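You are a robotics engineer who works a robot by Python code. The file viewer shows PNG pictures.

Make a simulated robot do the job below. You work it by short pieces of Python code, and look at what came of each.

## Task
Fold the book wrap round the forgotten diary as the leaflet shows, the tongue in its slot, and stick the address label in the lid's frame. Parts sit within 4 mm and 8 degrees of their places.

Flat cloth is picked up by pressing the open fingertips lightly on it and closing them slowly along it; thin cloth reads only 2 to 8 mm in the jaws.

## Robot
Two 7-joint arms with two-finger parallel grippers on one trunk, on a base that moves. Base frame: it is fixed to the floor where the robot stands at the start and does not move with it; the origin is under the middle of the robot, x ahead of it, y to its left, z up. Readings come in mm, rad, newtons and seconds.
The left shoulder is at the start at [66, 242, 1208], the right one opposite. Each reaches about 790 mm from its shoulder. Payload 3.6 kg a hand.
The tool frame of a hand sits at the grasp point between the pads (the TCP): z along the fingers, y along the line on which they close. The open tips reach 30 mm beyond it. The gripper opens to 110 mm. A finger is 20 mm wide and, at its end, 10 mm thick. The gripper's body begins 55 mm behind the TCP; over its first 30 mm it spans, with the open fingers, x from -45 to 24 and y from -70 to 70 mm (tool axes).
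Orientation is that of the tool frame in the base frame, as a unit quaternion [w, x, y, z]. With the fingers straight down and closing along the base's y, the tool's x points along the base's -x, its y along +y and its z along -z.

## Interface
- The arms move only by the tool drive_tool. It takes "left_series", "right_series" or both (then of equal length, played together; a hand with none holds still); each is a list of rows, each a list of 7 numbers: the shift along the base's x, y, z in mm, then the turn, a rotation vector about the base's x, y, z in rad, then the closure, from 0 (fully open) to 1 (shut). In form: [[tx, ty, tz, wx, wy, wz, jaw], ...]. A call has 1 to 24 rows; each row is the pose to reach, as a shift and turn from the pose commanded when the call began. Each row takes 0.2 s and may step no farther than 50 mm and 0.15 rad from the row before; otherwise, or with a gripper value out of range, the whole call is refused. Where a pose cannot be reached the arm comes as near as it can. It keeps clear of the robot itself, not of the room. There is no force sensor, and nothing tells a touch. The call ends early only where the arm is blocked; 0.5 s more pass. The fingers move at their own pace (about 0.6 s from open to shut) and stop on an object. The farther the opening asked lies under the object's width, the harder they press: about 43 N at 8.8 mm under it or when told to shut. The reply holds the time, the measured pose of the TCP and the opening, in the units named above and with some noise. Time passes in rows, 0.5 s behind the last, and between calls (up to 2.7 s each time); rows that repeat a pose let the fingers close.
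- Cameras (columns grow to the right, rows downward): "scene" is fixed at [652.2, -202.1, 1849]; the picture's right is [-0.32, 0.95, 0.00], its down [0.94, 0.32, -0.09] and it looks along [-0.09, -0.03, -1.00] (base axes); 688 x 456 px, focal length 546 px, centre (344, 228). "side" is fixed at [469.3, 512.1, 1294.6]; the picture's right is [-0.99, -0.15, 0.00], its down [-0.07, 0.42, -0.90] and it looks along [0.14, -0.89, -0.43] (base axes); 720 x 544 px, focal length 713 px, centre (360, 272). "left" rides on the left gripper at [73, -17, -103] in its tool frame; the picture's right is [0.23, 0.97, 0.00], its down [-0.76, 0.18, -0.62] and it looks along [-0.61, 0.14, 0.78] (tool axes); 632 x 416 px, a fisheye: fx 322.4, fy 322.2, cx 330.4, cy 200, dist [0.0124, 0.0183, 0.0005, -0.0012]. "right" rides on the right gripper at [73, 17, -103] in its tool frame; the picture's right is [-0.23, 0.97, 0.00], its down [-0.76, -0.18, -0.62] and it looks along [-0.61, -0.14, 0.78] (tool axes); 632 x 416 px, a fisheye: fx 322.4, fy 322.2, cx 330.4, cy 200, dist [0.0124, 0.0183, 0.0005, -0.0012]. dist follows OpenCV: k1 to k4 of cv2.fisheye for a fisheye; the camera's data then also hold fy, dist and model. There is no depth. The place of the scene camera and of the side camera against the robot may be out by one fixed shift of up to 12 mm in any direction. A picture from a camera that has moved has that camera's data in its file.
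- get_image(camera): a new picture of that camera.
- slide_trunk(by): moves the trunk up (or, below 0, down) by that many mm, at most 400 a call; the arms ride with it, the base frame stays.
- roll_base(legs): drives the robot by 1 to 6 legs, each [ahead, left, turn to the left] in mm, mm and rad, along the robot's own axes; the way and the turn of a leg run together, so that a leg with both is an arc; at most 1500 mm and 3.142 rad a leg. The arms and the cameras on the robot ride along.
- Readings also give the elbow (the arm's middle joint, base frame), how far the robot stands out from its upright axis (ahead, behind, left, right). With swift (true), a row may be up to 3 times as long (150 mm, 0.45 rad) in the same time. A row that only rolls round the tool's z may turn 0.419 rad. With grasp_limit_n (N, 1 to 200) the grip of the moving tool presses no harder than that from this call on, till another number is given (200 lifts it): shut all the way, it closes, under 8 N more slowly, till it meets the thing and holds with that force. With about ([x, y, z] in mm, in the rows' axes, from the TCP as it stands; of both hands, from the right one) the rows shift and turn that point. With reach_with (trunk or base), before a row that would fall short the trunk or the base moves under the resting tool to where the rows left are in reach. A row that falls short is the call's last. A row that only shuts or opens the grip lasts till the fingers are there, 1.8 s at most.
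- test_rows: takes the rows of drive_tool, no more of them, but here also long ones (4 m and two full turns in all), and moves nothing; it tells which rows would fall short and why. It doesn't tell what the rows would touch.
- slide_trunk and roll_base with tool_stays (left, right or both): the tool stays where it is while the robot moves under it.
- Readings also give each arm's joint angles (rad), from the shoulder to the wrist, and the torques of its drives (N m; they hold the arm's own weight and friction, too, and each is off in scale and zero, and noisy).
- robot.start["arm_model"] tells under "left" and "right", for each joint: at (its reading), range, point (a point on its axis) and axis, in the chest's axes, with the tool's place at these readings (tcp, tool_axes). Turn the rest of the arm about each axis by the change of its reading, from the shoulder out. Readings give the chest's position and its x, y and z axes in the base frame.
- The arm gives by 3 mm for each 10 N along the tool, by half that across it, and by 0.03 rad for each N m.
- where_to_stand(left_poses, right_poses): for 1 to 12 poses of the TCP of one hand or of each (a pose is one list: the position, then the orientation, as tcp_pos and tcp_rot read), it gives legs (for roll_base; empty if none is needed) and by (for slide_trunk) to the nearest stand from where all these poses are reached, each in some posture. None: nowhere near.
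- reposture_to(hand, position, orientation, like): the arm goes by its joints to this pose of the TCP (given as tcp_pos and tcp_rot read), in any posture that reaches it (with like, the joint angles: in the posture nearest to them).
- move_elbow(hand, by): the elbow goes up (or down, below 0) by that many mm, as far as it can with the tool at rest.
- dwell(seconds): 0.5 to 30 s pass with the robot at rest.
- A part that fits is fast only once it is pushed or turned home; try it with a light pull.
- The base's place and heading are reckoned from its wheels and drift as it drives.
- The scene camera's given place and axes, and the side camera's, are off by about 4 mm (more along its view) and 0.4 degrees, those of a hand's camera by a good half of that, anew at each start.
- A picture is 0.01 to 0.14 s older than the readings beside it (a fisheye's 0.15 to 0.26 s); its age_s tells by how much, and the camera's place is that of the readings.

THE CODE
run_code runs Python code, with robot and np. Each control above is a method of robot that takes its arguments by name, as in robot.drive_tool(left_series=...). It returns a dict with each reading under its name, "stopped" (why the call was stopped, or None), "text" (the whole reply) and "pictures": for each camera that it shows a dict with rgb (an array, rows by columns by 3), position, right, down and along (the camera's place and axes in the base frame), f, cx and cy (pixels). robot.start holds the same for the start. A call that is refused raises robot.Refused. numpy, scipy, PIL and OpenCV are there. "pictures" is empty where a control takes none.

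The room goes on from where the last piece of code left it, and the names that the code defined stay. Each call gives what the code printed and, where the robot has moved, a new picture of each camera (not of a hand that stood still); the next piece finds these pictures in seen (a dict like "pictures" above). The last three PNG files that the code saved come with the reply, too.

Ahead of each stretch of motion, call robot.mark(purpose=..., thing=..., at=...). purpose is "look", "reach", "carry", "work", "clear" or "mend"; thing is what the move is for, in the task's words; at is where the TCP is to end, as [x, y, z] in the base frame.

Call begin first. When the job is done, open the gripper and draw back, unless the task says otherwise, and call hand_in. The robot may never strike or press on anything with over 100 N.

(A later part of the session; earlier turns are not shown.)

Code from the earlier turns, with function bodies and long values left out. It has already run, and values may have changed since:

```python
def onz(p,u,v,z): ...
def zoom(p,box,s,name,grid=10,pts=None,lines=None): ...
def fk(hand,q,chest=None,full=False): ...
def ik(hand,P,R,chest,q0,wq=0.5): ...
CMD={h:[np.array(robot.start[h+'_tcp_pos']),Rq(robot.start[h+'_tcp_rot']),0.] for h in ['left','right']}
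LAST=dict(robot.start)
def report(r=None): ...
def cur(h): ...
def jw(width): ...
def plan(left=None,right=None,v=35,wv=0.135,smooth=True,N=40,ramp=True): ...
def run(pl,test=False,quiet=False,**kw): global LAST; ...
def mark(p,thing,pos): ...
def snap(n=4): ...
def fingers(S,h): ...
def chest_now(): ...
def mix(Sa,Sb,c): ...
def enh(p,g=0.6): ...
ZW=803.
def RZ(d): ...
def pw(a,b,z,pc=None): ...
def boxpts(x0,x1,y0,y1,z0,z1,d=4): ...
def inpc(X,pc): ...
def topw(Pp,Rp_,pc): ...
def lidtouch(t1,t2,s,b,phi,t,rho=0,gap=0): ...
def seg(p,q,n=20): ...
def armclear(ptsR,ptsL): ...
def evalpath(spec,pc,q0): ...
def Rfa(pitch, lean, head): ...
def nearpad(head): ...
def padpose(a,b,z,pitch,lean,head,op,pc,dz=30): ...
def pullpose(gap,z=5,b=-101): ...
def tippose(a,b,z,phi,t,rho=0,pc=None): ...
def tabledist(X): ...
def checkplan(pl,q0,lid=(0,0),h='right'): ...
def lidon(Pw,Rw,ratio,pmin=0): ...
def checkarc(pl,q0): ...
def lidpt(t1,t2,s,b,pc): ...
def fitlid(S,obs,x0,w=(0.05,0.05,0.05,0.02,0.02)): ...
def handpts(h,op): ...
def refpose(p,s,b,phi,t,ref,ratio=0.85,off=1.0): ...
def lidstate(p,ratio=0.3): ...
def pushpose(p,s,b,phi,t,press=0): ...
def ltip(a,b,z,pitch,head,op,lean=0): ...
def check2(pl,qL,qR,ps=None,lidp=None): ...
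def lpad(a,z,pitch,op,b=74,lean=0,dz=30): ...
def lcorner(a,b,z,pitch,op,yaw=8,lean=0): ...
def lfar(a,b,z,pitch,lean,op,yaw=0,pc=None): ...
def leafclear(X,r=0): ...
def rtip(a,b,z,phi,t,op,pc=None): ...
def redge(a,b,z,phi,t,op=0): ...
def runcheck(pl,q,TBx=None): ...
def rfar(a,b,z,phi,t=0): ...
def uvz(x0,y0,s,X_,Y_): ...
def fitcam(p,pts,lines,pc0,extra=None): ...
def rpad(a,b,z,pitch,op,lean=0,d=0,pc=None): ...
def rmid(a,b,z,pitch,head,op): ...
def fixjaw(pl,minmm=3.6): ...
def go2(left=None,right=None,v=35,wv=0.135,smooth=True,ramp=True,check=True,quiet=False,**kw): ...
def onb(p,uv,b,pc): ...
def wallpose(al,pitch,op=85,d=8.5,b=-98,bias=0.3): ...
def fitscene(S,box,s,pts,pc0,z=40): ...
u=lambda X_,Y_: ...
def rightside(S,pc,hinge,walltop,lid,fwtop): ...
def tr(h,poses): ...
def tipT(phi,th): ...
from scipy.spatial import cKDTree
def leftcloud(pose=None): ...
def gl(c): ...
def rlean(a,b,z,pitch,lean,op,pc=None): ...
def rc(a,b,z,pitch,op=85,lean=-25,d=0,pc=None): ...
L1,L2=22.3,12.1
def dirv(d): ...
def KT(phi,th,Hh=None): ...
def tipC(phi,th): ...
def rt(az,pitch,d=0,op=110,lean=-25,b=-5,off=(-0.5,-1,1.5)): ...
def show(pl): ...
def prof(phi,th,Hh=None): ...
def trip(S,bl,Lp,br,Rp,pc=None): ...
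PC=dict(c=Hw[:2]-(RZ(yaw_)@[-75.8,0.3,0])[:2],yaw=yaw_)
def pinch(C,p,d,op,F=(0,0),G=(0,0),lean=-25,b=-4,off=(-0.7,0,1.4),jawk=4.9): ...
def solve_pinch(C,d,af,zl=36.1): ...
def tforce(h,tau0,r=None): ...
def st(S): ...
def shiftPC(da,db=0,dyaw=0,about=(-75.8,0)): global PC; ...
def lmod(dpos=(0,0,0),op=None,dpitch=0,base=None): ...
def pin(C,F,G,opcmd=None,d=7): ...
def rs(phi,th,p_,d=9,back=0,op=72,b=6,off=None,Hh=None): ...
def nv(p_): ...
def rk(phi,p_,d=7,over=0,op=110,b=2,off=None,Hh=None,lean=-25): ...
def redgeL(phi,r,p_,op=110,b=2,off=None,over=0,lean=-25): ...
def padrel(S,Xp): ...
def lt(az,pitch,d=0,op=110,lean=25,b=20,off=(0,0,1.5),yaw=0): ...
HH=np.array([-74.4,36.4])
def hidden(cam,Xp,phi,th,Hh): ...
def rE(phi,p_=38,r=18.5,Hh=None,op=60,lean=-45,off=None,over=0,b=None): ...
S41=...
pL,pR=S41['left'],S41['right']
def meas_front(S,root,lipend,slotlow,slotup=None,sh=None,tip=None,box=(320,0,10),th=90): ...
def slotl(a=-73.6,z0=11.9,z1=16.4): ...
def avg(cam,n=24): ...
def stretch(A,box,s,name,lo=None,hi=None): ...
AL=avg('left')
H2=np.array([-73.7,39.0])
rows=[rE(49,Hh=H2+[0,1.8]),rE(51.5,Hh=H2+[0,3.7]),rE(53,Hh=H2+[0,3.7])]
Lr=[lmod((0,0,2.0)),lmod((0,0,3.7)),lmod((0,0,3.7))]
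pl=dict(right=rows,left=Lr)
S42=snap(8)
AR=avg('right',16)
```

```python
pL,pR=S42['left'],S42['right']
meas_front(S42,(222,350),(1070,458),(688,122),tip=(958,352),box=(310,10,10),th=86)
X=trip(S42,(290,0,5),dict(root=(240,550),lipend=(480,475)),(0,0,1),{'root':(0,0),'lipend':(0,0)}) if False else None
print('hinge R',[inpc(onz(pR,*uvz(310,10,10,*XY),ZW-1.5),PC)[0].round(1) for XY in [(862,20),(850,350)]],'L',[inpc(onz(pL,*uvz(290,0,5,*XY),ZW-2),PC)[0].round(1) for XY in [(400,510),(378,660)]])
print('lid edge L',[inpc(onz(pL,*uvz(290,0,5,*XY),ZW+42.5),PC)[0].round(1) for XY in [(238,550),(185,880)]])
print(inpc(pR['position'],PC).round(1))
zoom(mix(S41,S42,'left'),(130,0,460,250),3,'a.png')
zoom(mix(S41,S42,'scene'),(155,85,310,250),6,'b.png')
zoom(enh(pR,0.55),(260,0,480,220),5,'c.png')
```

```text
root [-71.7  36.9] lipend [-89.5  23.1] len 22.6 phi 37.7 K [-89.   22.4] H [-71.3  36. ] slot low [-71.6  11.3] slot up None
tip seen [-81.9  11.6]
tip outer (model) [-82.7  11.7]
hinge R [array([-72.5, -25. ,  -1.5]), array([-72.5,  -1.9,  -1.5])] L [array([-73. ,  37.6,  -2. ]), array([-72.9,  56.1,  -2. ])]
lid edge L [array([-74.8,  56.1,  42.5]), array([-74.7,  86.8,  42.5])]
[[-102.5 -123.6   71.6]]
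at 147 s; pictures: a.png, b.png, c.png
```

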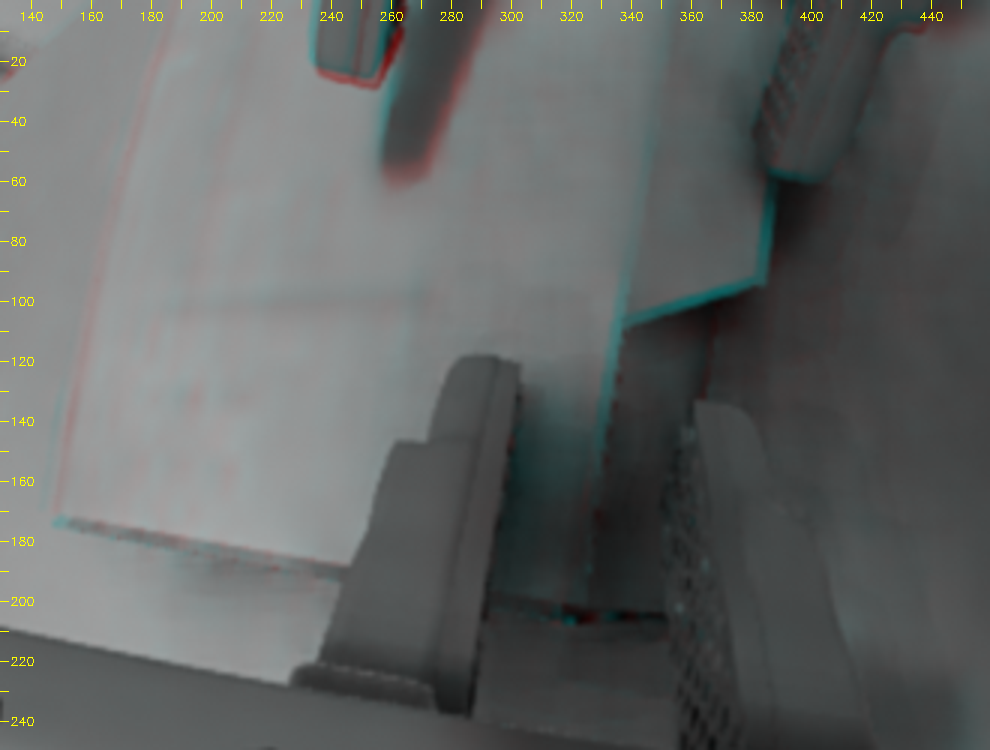

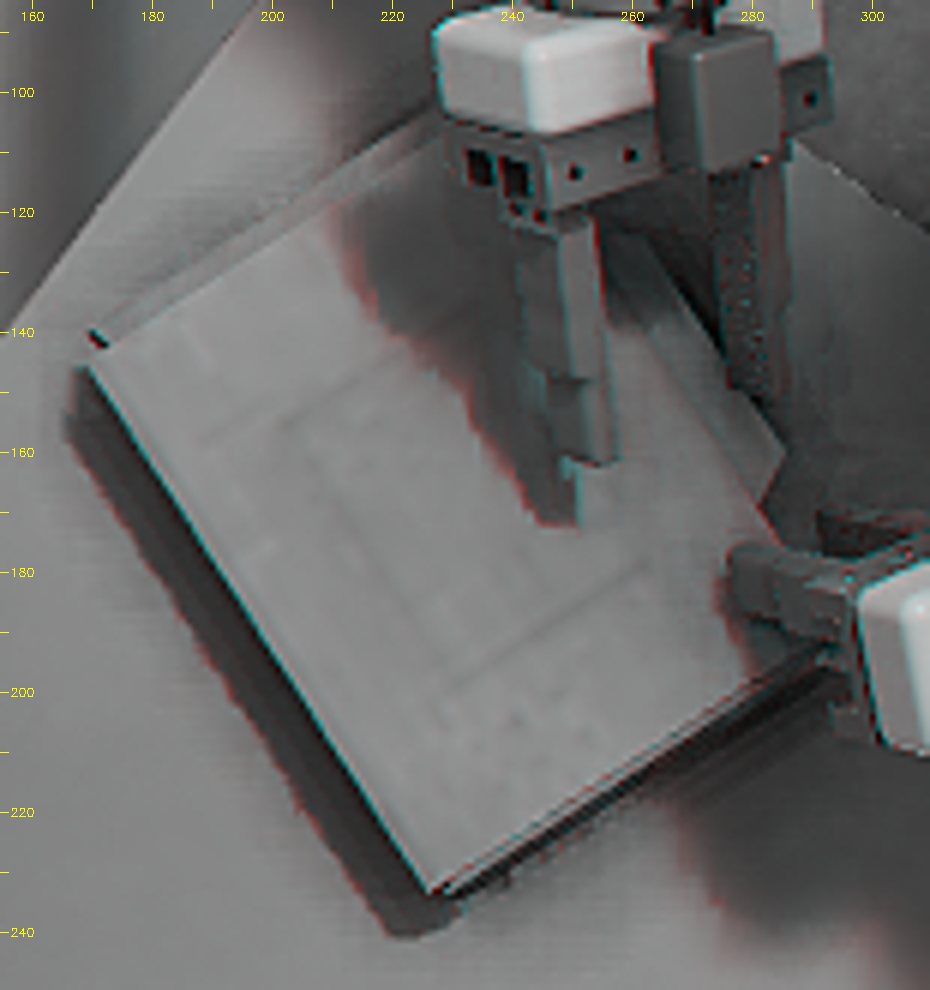

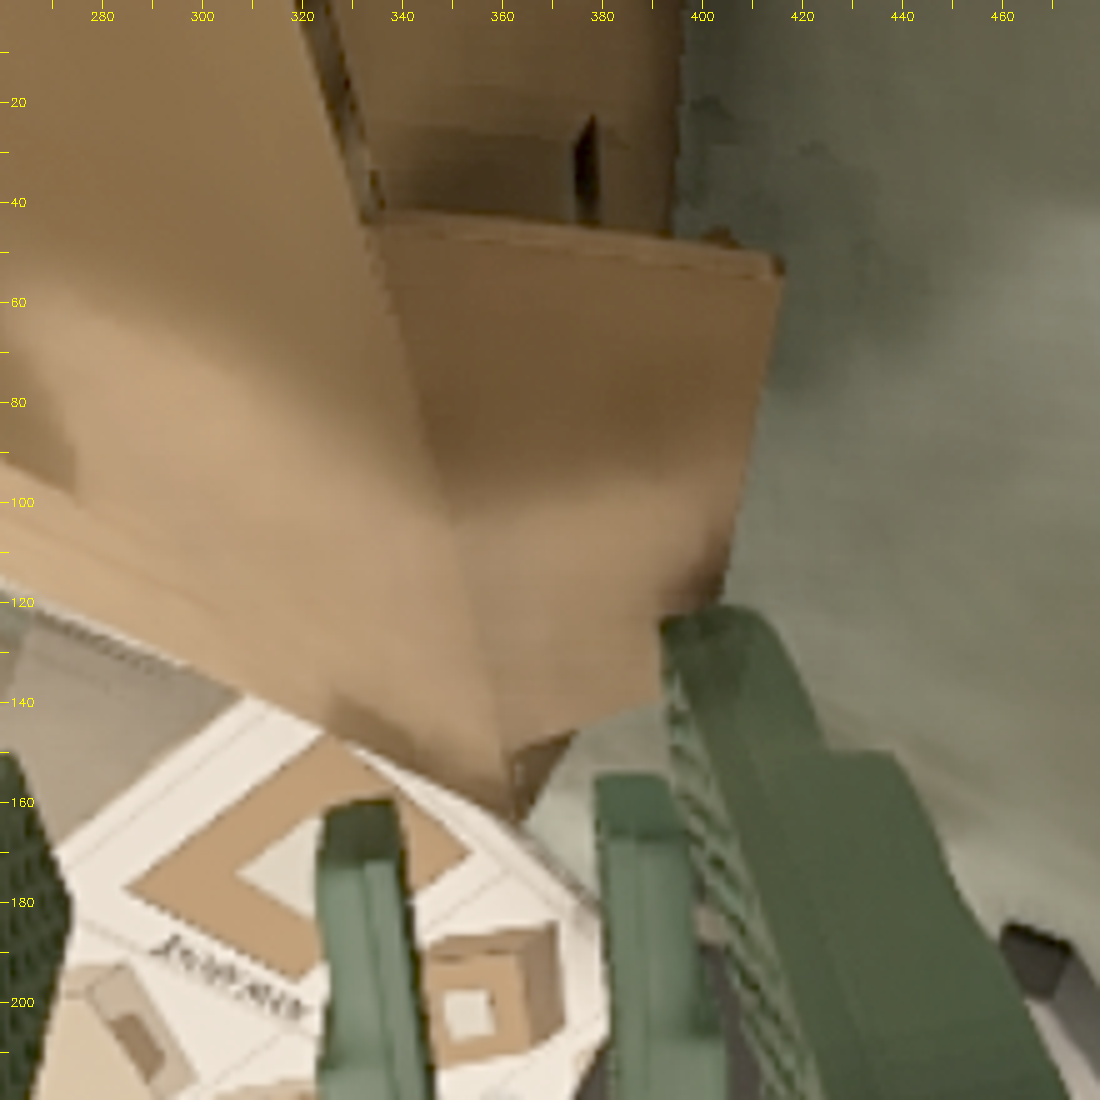

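```python
ch=chest_now()
P_,R_=cur('right'); NcC=inpc(P_+R_@[10,30,30],PC)[0]; print('right cmd corner',NcC.round(1))
def rcmd(az,p_,op=60,lean=-45,b=None):
    R_=Rfa(p_,lean,270); return (*topw(np.array([az[0],NcC[1] if b is None else b,az[1]])-R_@[10,op/2,30],R_,PC),jw(op))
N1=NcC[[0,2]]+[-0.7,-3.9]
Rr=[rcmd(NcC[[0,2]]+(N1-NcC[[0,2]])*k_,38-20.2*k_) for k_ in (0.33,0.67,1)]
kl=[rlean(-72,76,58,30,35,22),rlean(-10,80,66,14,34,0),rlean(70,58,62,-4,33,0),rlean(92,38,46,-10,32,0),rlean(93,32,29,-11,32,0)]
plL=fixjaw(plan(left=kl,v=[24,42,42,30,20],wv=0.14))
nL=len(plL['left']); L0=(*cur('left'),CMD['left'][2])
pl=dict(left=[L0]*2+plL['left'],right=Rr+[Rr[-1]]*(nL-1))
F,B=handpts('right',60); TR=cKDTree(Rr[-1][0]+np.vstack([F,B])@Rr[-1][1].T)
TB=cKDTree(boxpts(-73,79,-106,102,-2,38.5,2.5))
q=np.array(LAST['left_joint angles'])
for P_,R_,j in plL['left']:
    F,B=handpts('left',110*(1-j)); q,e=ik('left',P_,R_,ch,q); A=fk('left',q,ch,True)[2]; Fw=P_+F@R_.T; Bw=P_+B@R_.T
    print('op %.0f'%(110*(1-j)),inpc(P_+R_@[0,0,30],PC)[0].round(0),'f-box %.1f'%TB.query(inpc(Fw,PC))[0].min(),'b-box %.0f'%TB.query(inpc(Bw,PC))[0].min(),'R %.0f'%TR.query(np.vstack([Fw,Bw]))[0].min(),'leaf %.0f %.0f'%(leafclear(Bw),leafclear(seg(A[3],A[5]),55)),e.round(1),q.round(2),A[3].round(0))
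show(dict(right=Rr))
run(pl,test=True)
pL=S42['left']; print('rear edge',[inpc(onz(pL,*uv,ZW+z_),PC)[0].round(1) for uv in [(150,171)] for z_ in (37,39)])
```

```text
right cmd corner [-85.1  15.5  27.6]
op 24 [-73.  75.  47.] f-box 7.3 b-box 75 R 38 leaf 127 195 0.0 [ 1.01  0.42 -1.43  1.8  -2.68  0.93 -0.73] [-208.  532. 1024.]
op 17 [-67.  77.  61.] f-box 11.4 b-box 85 R 44 leaf 124 193 0.0 [ 1.07  0.41 -1.41  1.78 -2.57  1.   -0.75] [-197.  525. 1038.]
op 7 [-34.  80.  65.] f-box 17.2 b-box 83 R 44 leaf 100 156 0.0 [ 1.14  0.33 -1.37  1.58 -2.31  1.06 -0.93] [-185.  501. 1053.]
op 0 [ 0. 79. 66.] f-box 19.8 b-box 82 R 45 leaf 80 115 0.0 [ 1.2   0.22 -1.33  1.3  -2.11  1.16 -1.15] [-178.  463. 1066.]
op 0 [36. 71. 64.] f-box 19.5 b-box 85 R 61 leaf 69 77 0.0 [ 1.27  0.03 -1.29  0.89 -1.97  1.29 -1.41] [-179.  403. 1086.]
op 0 [67. 60. 62.] f-box 18.1 b-box 82 R 85 leaf 60 61 13.0 [ 1.37 -0.3  -1.18  0.19 -1.93  1.42 -1.78] [-208.  308. 1127.]
op 0 [86. 46. 55.] f-box 11.9 b-box 70 R 90 leaf 53 69 40.9 [ 1.37 -0.32 -1.18  0.19 -1.93  1.38 -1.71] [-211.  304. 1126.]
op 0 [93. 34. 38.] f-box 4.1 b-box 53 R 90 leaf 58 72 59.7 [ 1.35 -0.33 -1.2   0.19 -1.91  1.33 -1.66] [-215.  302. 1120.]
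op 0 [93. 32. 29.] f-box 3.8 b-box 44 R 90 leaf 58 71 63.1 [ 1.33 -0.33 -1.2   0.19 -1.91  1.32 -1.65] [-217.  302. 1116.]
op 60 corner [-85.4  15.5  26.3] pitch 31.3 D 14.6 far [-34.1  15.5  57.5] low 21.4 body 49 L 41
op 60 corner [-85.6  15.5  25. ] pitch 24.5 D 14.9 far [-31.   15.5  49.9] low 21.1 body 50 L 40
op 60 corner [-85.8  15.5  23.7] pitch 17.8 D 14.8 far [-28.7  15.5  42.1] low 20.8 body 50 L 39
test 11 rows: left hand would fall short: row 8, 9, 10, 11 (row 8: the arm is stretched; short by 8.0 mm and 0.035 rad; the last pose is in reach with the trunk moved by -300.0 mm; with reach_with the robot looks for a place from which the rows are in reach)
rear edge [array([72.1, 98.7, 37. ]), array([69. , 98.6, 39. ])]
at 147 s; pictures: scene, side
```

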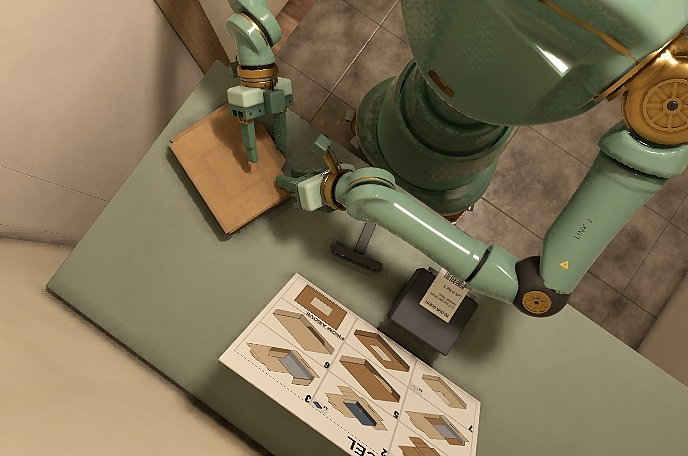

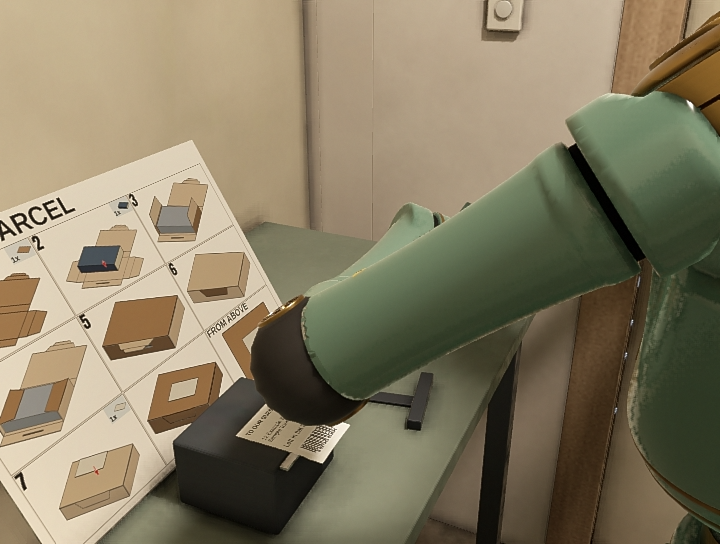

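```python
kl=[rlean(-72,76,58,32,35,22),rlean(-10,78,64,28,36,0),rlean(70,54,60,22,38,0),rlean(93,34,48,19,38,0),rlean(99,26,26,19,38,0)]
plL=fixjaw(plan(left=kl,v=[24,42,42,30,20],wv=0.14))
nL=len(plL['left'])
pl=dict(left=[L0]*2+plL['left'],right=Rr+[Rr[-1]]*(nL-1))
def lcheck(L,q=None):
  q=np.array(LAST['left_joint angles']) if q is None else q
  for P_,R_,j in L:
    F,B=handpts('left',110*(1-j)); q,e=ik('left',P_,R_,ch,q); A=fk('left',q,ch,True)[2]; Fw=P_+F@R_.T; Bw=P_+B@R_.T
    print('op %.0f'%(110*(1-j)),inpc(P_+R_@[0,0,30],PC)[0].round(0),'f-box %.1f'%TB.query(inpc(Fw,PC))[0].min(),'b-box %.0f'%TB.query(inpc(Bw,PC))[0].min(),'tab %.0f %.0f'%(tabledist(Fw),tabledist(Bw)),'R %.0f'%TR.query(np.vstack([Fw,Bw]))[0].min(),'leaf %.0f %.0f'%(leafclear(Bw),leafclear(seg(A[3],A[5]),55)),e.round(1),q.round(2),A[3].round(0))
lcheck(plL['left'])
run(pl,test=True)
print(inpc(onz(S42['scene'],*uvz(155,85,6,428,893),ZW+40),PC),inpc(onz(S42['scene'],*uvz(155,85,6,760,505),ZW+40),PC))
```

```text
op 24 [-73.  75.  48.] f-box 7.0 b-box 76 tab 33 49 R 38 leaf 128 196 0.0 [ 1.01  0.42 -1.43  1.81 -2.7   0.92 -0.73] [-209.  533. 1023.]
op 11 [-51.  78.  62.] f-box 11.1 b-box 78 tab 51 65 R 45 leaf 118 184 0.0 [ 1.06  0.4  -1.41  1.75 -2.6   0.94 -0.76] [-199.  525. 1035.]
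op 0 [-10.  78.  64.] f-box 15.9 b-box 65 tab 55 69 R 41 leaf 95 148 0.0 [ 1.11  0.34 -1.38  1.56 -2.39  0.9  -0.93] [-189.  502. 1046.]
op 0 [29. 70. 63.] f-box 14.9 b-box 57 tab 54 71 R 53 leaf 81 111 0.0 [ 1.15  0.22 -1.33  1.31 -2.18  0.9  -1.14] [-185.  467. 1053.]
op 0 [67. 56. 60.] f-box 12.7 b-box 50 tab 52 71 R 79 leaf 76 79 0.0 [ 1.19  0.06 -1.27  0.98 -2.01  0.95 -1.4 ] [-186.  416. 1063.]
op 0 [89. 38. 52.] f-box 5.9 b-box 36 tab 44 66 R 66 leaf 77 68 0.0 [ 1.23 -0.13 -1.21  0.61 -1.9   0.99 -1.64] [-199.  357. 1080.]
op 0 [98. 28. 36.] f-box 7.4 b-box 17 tab 28 51 R 53 leaf 72 66 4.2 [ 1.29 -0.32 -1.27  0.2  -1.64  0.96 -1.91] [-221.  303. 1102.]
op 0 [99. 26. 26.] f-box 1.5 b-box 9 tab 18 41 R 48 leaf 68 65 8.1 [ 1.27 -0.33 -1.26  0.19 -1.64  0.93 -1.91] [-224.  303. 1097.]
test 10 rows: left hand would fall short: row 10 (row 10: the arm is stretched; short by 8.0 mm and 0.0 rad; the last pose is in reach with the trunk moved by -100.0 mm; with reach_with the robot looks for a place from which the rows are in reach)
[[76.32 97.49 40.  ]] [[-74.42  54.12  40.  ]]
at 147 s; pictures: scene, side
```

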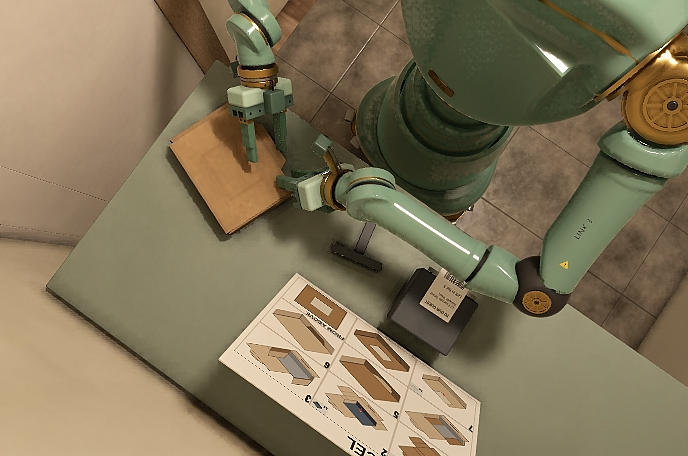

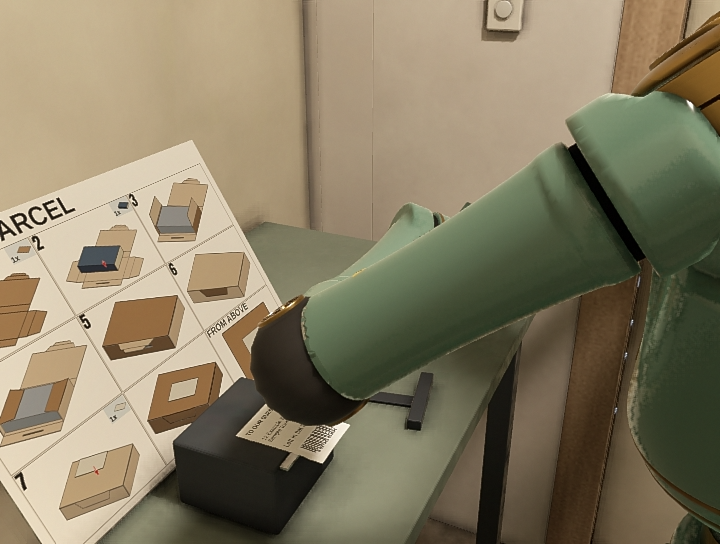

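```python
q0=np.array([1.19,0.06,-1.27,0.98,-2.01,0.95,-1.4])
TB=cKDTree(boxpts(-73,77,-106,102,-2,38.5,2.5))
for b_ in (30,42,55):
  for p_,ln in ((20,28),(26,20),(26,28),(32,15),(32,22),(20,35)):
    at_=77+9.5/np.cos(np.radians(p_))+(38-27)*np.tan(np.radians(p_))+5
    k_=rlean(at_,b_,27,p_,ln,0); q,e=ik('left',k_[0],k_[1],ch,q0); F,B=handpts('left',0); Fw=k_[0]+F@k_[1].T; Bw=k_[0]+B@k_[1].T
    print(b_,p_,ln,'a %.0f e %.1f q4 %.2f'%(at_,e,q[3]),'f %.1f b %.0f R %.0f'%(TB.query(inpc(Fw,PC))[0].min(),TB.query(inpc(Bw,PC))[0].min(),TR.query(np.vstack([Fw,Bw]))[0].min()))
```

```text
30 20 28 a 96 e 0.1 q4 0.21 f 2.7 b 17 R 41
30 26 20 a 98 e 0.0 q4 0.57 f 3.4 b 16 R 27
30 26 28 a 98 e 0.0 q4 0.60 f 0.6 b 9 R 32
30 32 15 a 100 e 0.0 q4 0.69 f 2.4 b 11 R 18
30 32 22 a 100 e 0.0 q4 0.74 f 0.5 b 4 R 22
30 20 35 a 96 e 1.6 q4 0.20 f 0.6 b 13 R 45
42 20 28 a 96 e 0.0 q4 0.41 f 2.8 b 22 R 47
42 26 20 a 98 e 0.0 q4 0.64 f 3.5 b 19 R 33
42 26 28 a 98 e 0.0 q4 0.66 f 0.7 b 14 R 41
42 32 15 a 100 e 0.0 q4 0.76 f 2.4 b 12 R 22
42 32 22 a 100 e 0.0 q4 0.79 f 0.3 b 8 R 29
42 20 35 a 96 e 0.0 q4 0.33 f 0.9 b 19 R 54
55 20 28 a 96 e 0.0 q4 0.51 f 2.7 b 28 R 57
55 26 20 a 98 e 0.0 q4 0.71 f 3.4 b 23 R 42
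55 26 28 a 98 e 0.0 q4 0.71 f 0.6 b 20 R 51
55 32 15 a 100 e 0.0 q4 0.81 f 2.4 b 15 R 31
55 32 22 a 100 e 0.0 q4 0.84 f 0.4 b 13 R 40
55 20 35 a 96 e 0.0 q4 0.44 f 0.6 b 26 R 64
at 147 s; pictures: none, as the robot has not moved
```

```python
kl=[rlean(-72,77,60,32,35,22),rlean(-10,82,68,29,32,0),rlean(70,62,64,26,26,0),rlean(96,46,50,24,22,0),rlean(101,40,28,24,22,0)]
plL=fixjaw(plan(left=kl,v=[24,42,42,30,20],wv=0.14))
nL=len(plL['left'])
pl=dict(left=[L0]*2+plL['left'],right=Rr+[Rr[-1]]*(nL-1))
lcheck(plL['left'])
if run(pl,test=True):
    mark('reach','book wrap lid (stop against sliding)',kl[-1][0]); run(pl)
    S43=snap(6); st(S43)
    zoom(enh(S43['right'],0.55),(160,0,480,220),3.5,'a.png')
    zoom(enh(S43['left'],0.7),(220,0,460,240),4,'b.png',lines=fingers(S43,'left')+[[pw(77,-99,38),pw(77,99,38)]])
    AR=avg('right',12); stretch(AR,(310,10,420,75),10,'c.png',0,110)
```

```text
op 24 [-73.  76.  48.] f-box 7.2 b-box 76 tab 32 49 R 39 leaf 128 196 0.0 [ 1.01  0.43 -1.43  1.81 -2.7   0.92 -0.73] [-209.  534. 1023.]
op 12 [-54.  79.  65.] f-box 13.8 b-box 84 tab 53 70 R 48 leaf 123 194 0.0 [ 1.07  0.4  -1.41  1.79 -2.66  0.99 -0.73] [-198.  525. 1037.]
op 0 [-13.  82.  68.] f-box 20.3 b-box 72 tab 60 77 R 45 leaf 102 163 0.0 [ 1.13  0.34 -1.4   1.62 -2.52  0.98 -0.84] [-187.  502. 1050.]
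op 0 [27. 76. 67.] f-box 19.4 b-box 62 tab 59 81 R 56 leaf 95 137 0.0 [ 1.19  0.23 -1.39  1.4  -2.42  1.   -0.94] [-179.  466. 1063.]
op 0 [66. 64. 64.] f-box 17.8 b-box 58 tab 57 85 R 69 leaf 99 119 0.0 [ 1.25  0.08 -1.39  1.13 -2.33  1.01 -1.07] [-179.  418. 1077.]
op 0 [91. 50. 56.] f-box 12.0 b-box 48 tab 49 82 R 59 leaf 112 118 0.0 [ 1.28 -0.09 -1.38  0.84 -2.27  1.02 -1.18] [-190.  368. 1088.]
op 0 [100.  41.  38.] f-box 11.3 b-box 30 tab 31 67 R 45 leaf 118 116 0.0 [ 1.27 -0.21 -1.36  0.6  -2.23  0.98 -1.29] [-206.  333. 1091.]
op 0 [101.  40.  28.] f-box 5.1 b-box 21 tab 22 57 R 39 leaf 116 112 0.0 [ 1.26 -0.25 -1.34  0.52 -2.21  0.95 -1.34] [-213.  323. 1089.]
test 10 rows: every row is in reach
NOTE ["left joints allow a turn about the tool's z of: [1.745, -4.363]", "right joints allow a turn about the tool's z of: [3.491, -5.236]"]
t 148.9 stopped None base [138.5, -77.2, -0.498] chest [180.2, -98.7, 1210.7] out [653.0, 301.0, 305.0, 554.0]
left tcp [  5.72  15.36 861.  ] meas-cmd [-0.5   1.18  4.59] rot(mrad) [ -8.58 -15.51  -0.72] w 0.3 elbow [-206.  335. 1090.]
    q [1.271, -0.199, -1.391, 0.62, -2.213, 0.941, -1.262] tau [15.93, -3.31, 4.17, 3.43, 0.04, -0.5, 0.0]
right tcp [-157.09   21.24  860.4 ] meas-cmd [-0.1  -0.43 -2.42] rot(mrad) [3.83 0.56 3.29] w 59.7 elbow [-431. -266. 1119.]
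    q [1.269, 0.976, -1.773, 1.904, 1.403, -0.363, -0.56] tau [16.11, 2.66, 9.42, 0.73, -0.32, 0.61, 0.05]
R near [-84.8  15.3  21.5] far [-27.9  15.5  39.6] pitch 17.7 op 59.7
L far [102.7  50.5  29.8] near [102.4  50.5  29.7]
at 149 s; pictures: scene, right, left, side, a.png, b.png, c.png
```

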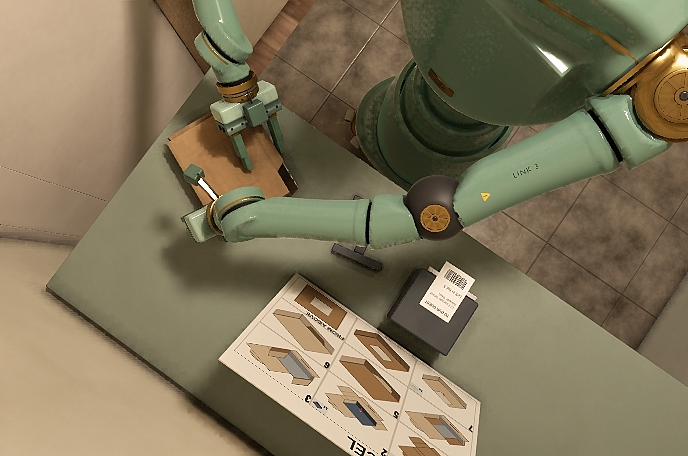

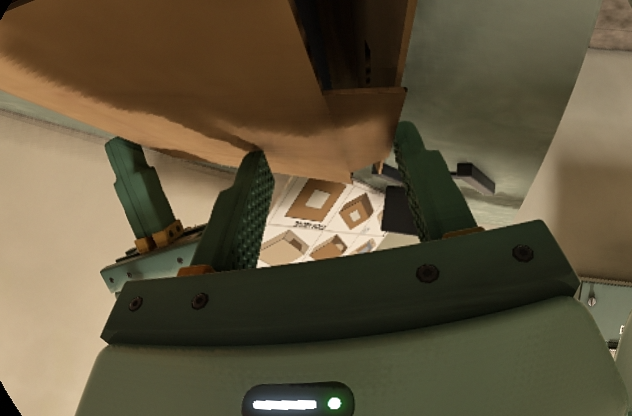

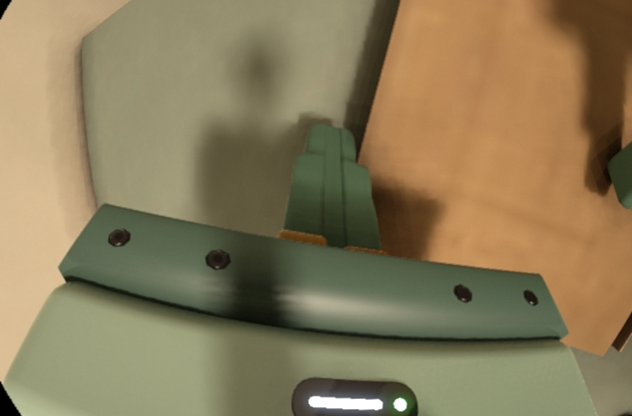

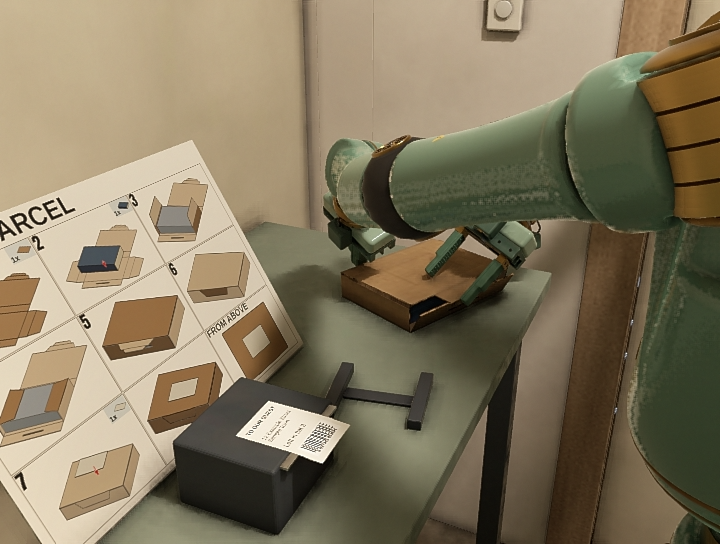

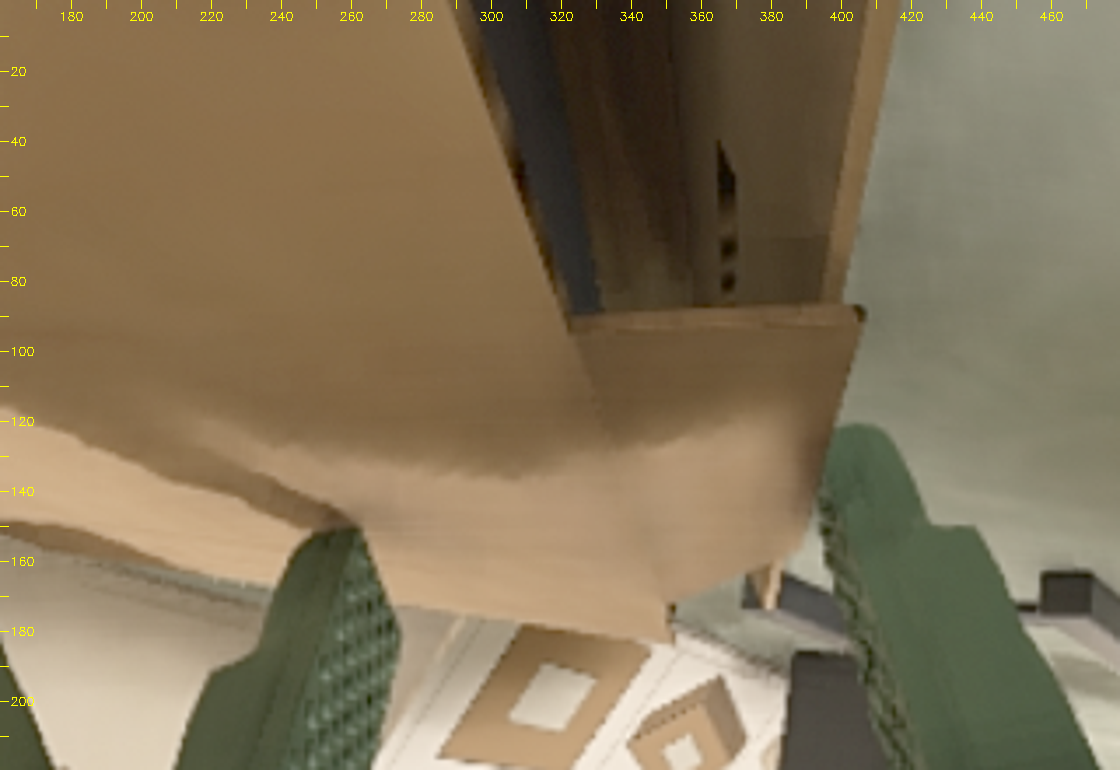

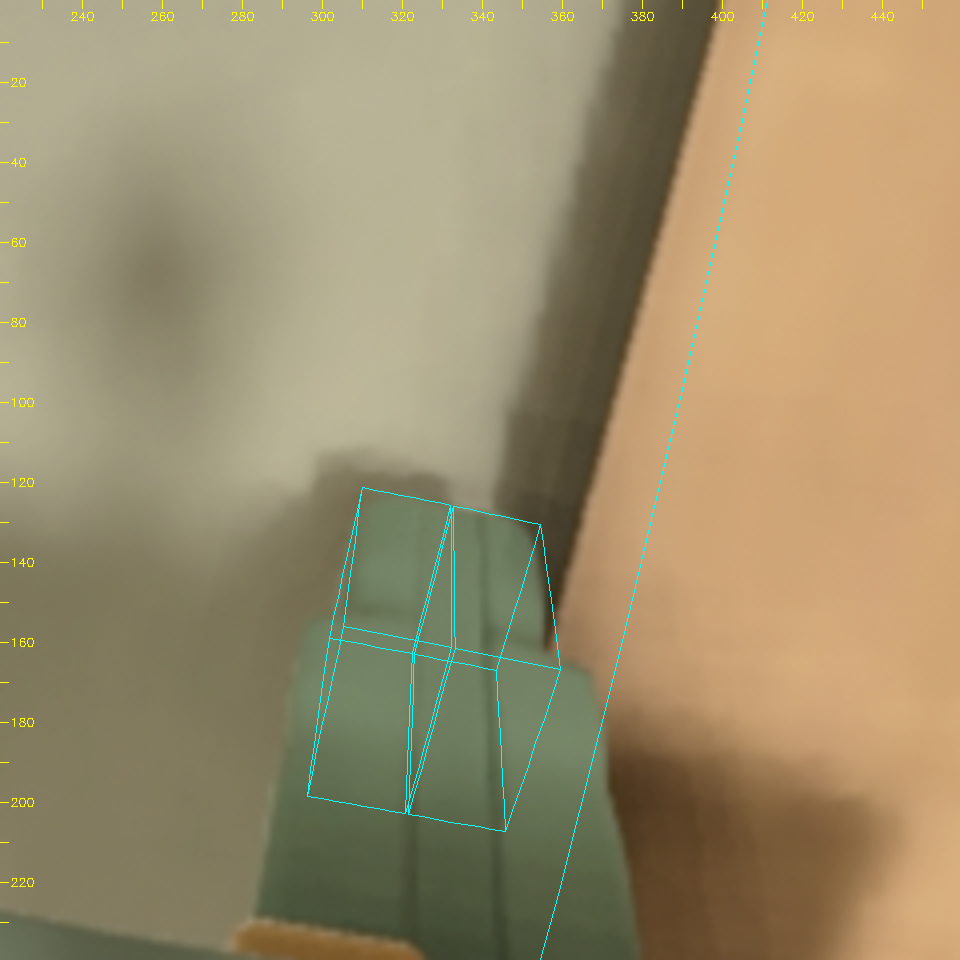

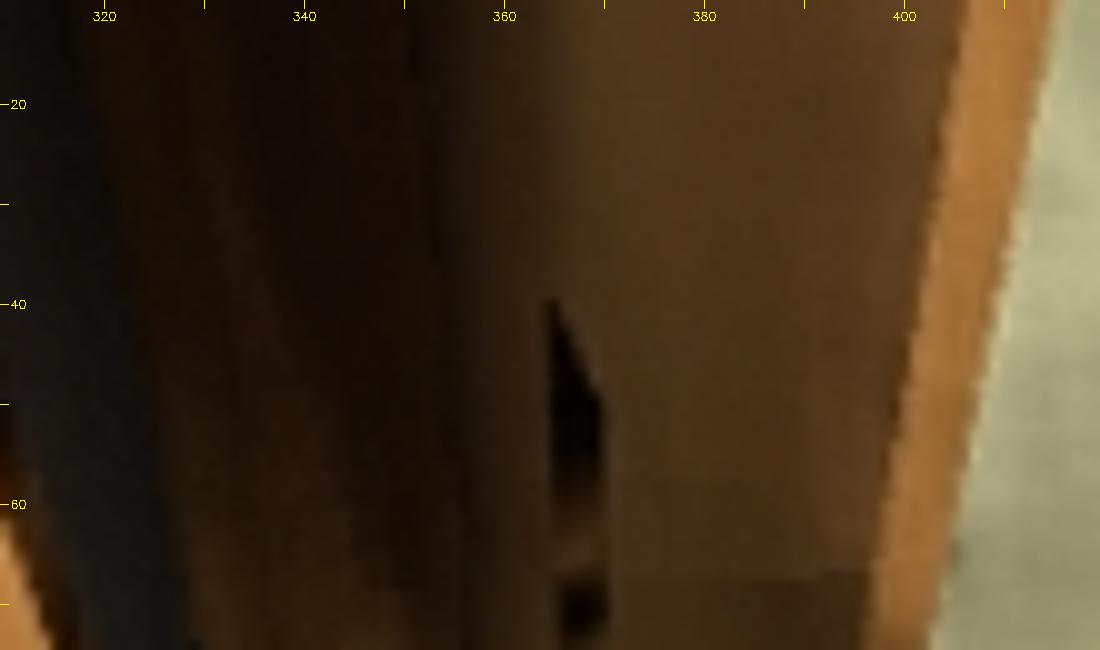

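```python
S43=snap(12); pL,pR=S43['left'],S43['right']
zoom(enh(S43['side'],0.6),(390,250,520,340),9,'a.png')
zoom(S43['scene'],(155,85,320,250),6,'b.png')
zoom(enh(pR,0.55),(300,60,440,200),7,'c.png')
g=lambda XY,b_:onb(pR,uvz(160,0,3.5,*XY),b_,PC).round(1)
print('root',g((570,333),-55),'lipend',g((865,322),-42),'root L',g((668,605),55),'lid FL',g((672,643),99.3),'wall top L',g((768,608),99.3))
print(inpc(pR['position'],PC).round(1))
print('rear edge',[inpc(onz(pL,*uvz(220,0,4,*XY),ZW+38),PC)[0].round(1) for XY in [(717,5),(640,320),(560,610)]])
```

```text
root [-69.6 -55.   40.4] lipend [-89.2 -42.   31.6] root L [-65.6  55.   39.4] lid FL [-62.3  99.3  39.5] wall top L [-80.5  99.3  30. ]
[[ -86.5 -123.4   69.5]]
rear edge [array([ 82.2, -28.4,  38. ]), array([83. ,  7.9, 38. ]), array([84.3, 40.1, 38. ])]
at 149 s; pictures: a.png, b.png, c.png
```

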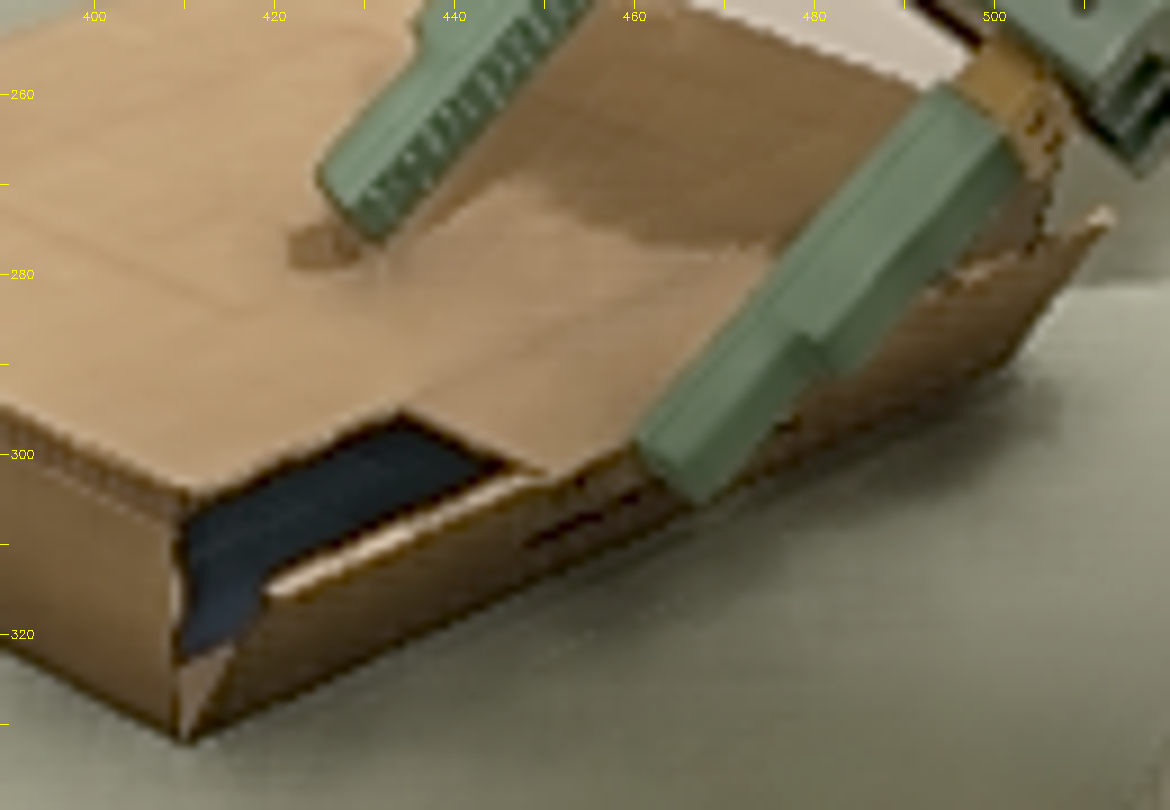

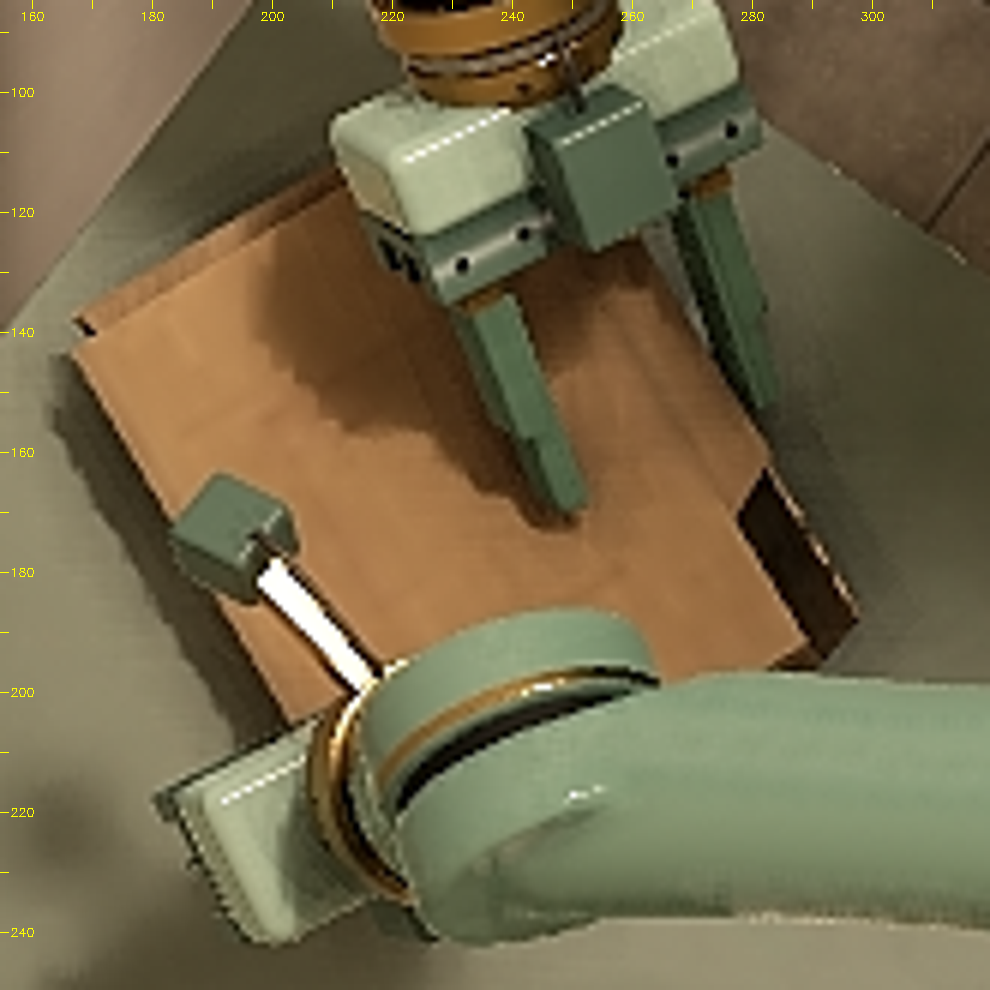

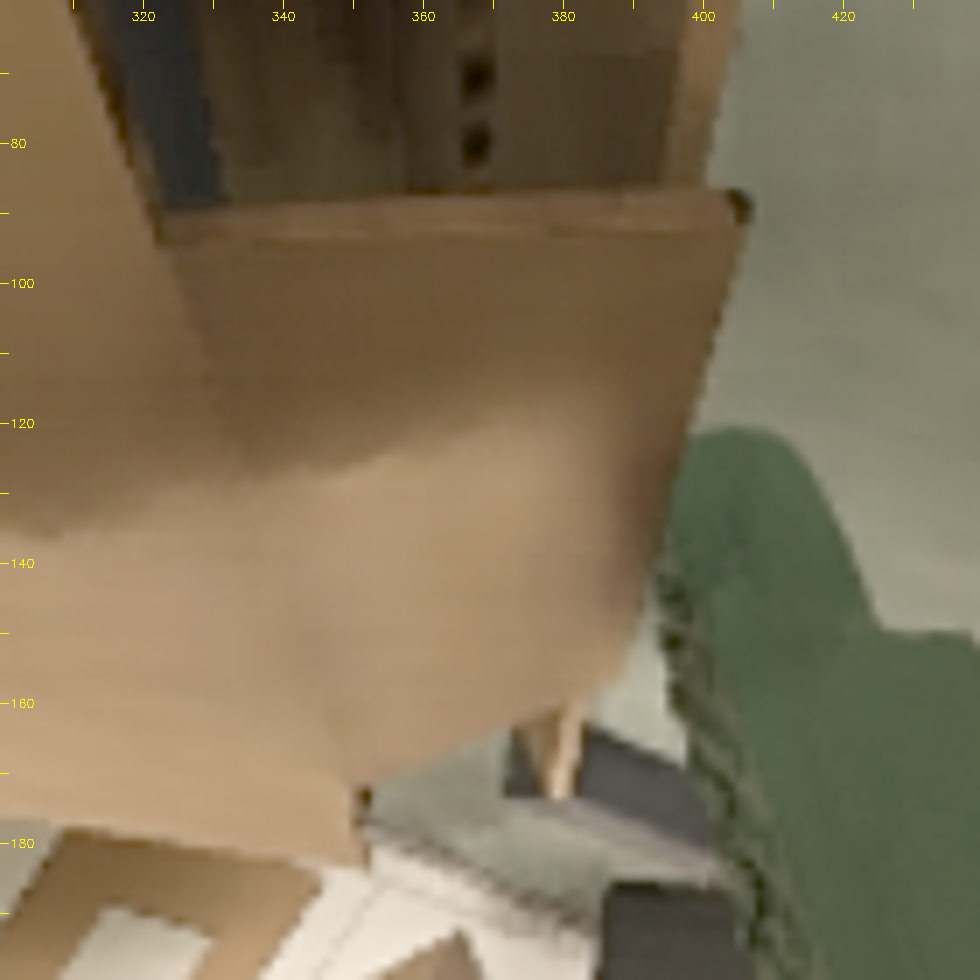

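```python
PC43=dict(PC)
shiftPC(7.4,0,-1.9)
print(PC)
pL,pR=S43['left'],S43['right']
g=lambda XY,b_:onb(pR,uvz(160,0,3.5,*XY),b_,PC).round(1)
print('rear edge',[inpc(onz(pL,*uvz(220,0,4,*XY),ZW+38),PC)[0].round(1) for XY in [(717,5),(640,320),(560,610)]])
for nm,XY in dict(rootL=(737,515),lidFL=(808,640),lidRR=(70,353),lipendL=(768,462),wallTL=(858,612)).items(): print(nm,inpc(onz(S43['scene'],*uvz(155,85,6,*XY),ZW+(40 if 'li' in nm or 'root' in nm else 33)),PC)[0].round(1))
for nm,XY in dict(rootL=(760,505),lidRR=(100,357),lidRL=(428,893)).items(): print('before',nm,inpc(onz(S42['scene'],*uvz(155,85,6,*XY),ZW+40),PC43)[0].round(1))
for nm,uv in dict(lidFL=(603,355)).items(): print(nm,inpc(onz(pL,*uv,ZW+39),PC)[0].round(1))
st(S43)
```

```text
{'c': array([-89.68,  -7.5 ]), 'yaw': -22.299999999999997}
rear edge [array([ 75.6, -23.4,  38. ]), array([75.2, 12.9, 38. ]), array([75.5, 45.1, 38. ])]
rootL [-75.9  52.8  40. ]
lidFL [-73.9  97.7  40. ]
lidRR [  72.5 -101.3   40. ]
lipendL [-92.8  43.7  40. ]
wallTL [-91.7  97.2  33. ]
before rootL [-74.4  54.1  40. ]
before lidRR [ 69.5 -99.9  40. ]
before lidRL [76.3 97.5 40. ]
lidFL [-73.   98.7  39. ]
R near [-92.7  14.8  21.5] far [-35.8  16.8  39.6] pitch 17.7 op 59.7
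L far [93.5 56.1 29.8] near [93.2 56.1 29.7]
at 149 s; pictures: none, as the robot has not moved
```

```python
import inspect
from PIL import Image
S44=snap(6)
for k in ['side','right','scene']:
    Image.fromarray(np.clip(S44[k]['rgb'],0,255).astype(np.uint8)).resize((S44[k]['rgb'].shape[1]*2,S44[k]['rgb'].shape[0]*2),Image.LANCZOS).save(f'/tmp/v_{k}.png')
st(S44); report(); print(PC,HH)
```

```text
R near [-92.7  14.8  21.5] far [-35.8  16.8  39.6] pitch 17.7 op 59.7
L far [93.5 56.1 29.8] near [93.2 56.1 29.7]
t 148.9 stopped None base [138.5, -77.2, -0.498] chest [180.2, -98.7, 1210.7] out [653.0, 301.0, 305.0, 554.0]
left tcp [  5.72  15.36 861.  ] meas-cmd [-0.5   1.18  4.59] rot(mrad) [ -8.58 -15.51  -0.72] w 0.3 elbow [-206.  335. 1090.]
    q [1.271, -0.199, -1.391, 0.62, -2.213, 0.941, -1.262] tau [15.93, -3.31, 4.17, 3.43, 0.04, -0.5, 0.0]
right tcp [-157.09   21.24  860.4 ] meas-cmd [-0.1  -0.43 -2.42] rot(mrad) [3.83 0.56 3.29] w 59.7 elbow [-431. -266. 1119.]
    q [1.269, 0.976, -1.773, 1.904, 1.403, -0.363, -0.56] tau [16.11, 2.66, 9.42, 0.73, -0.32, 0.61, 0.05]
{'c': array([-89.68,  -7.5 ]), 'yaw': -22.299999999999997} [-74.4  36.4]
at 149 s; pictures: v_side.png, v_right.png, v_scene.png
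```

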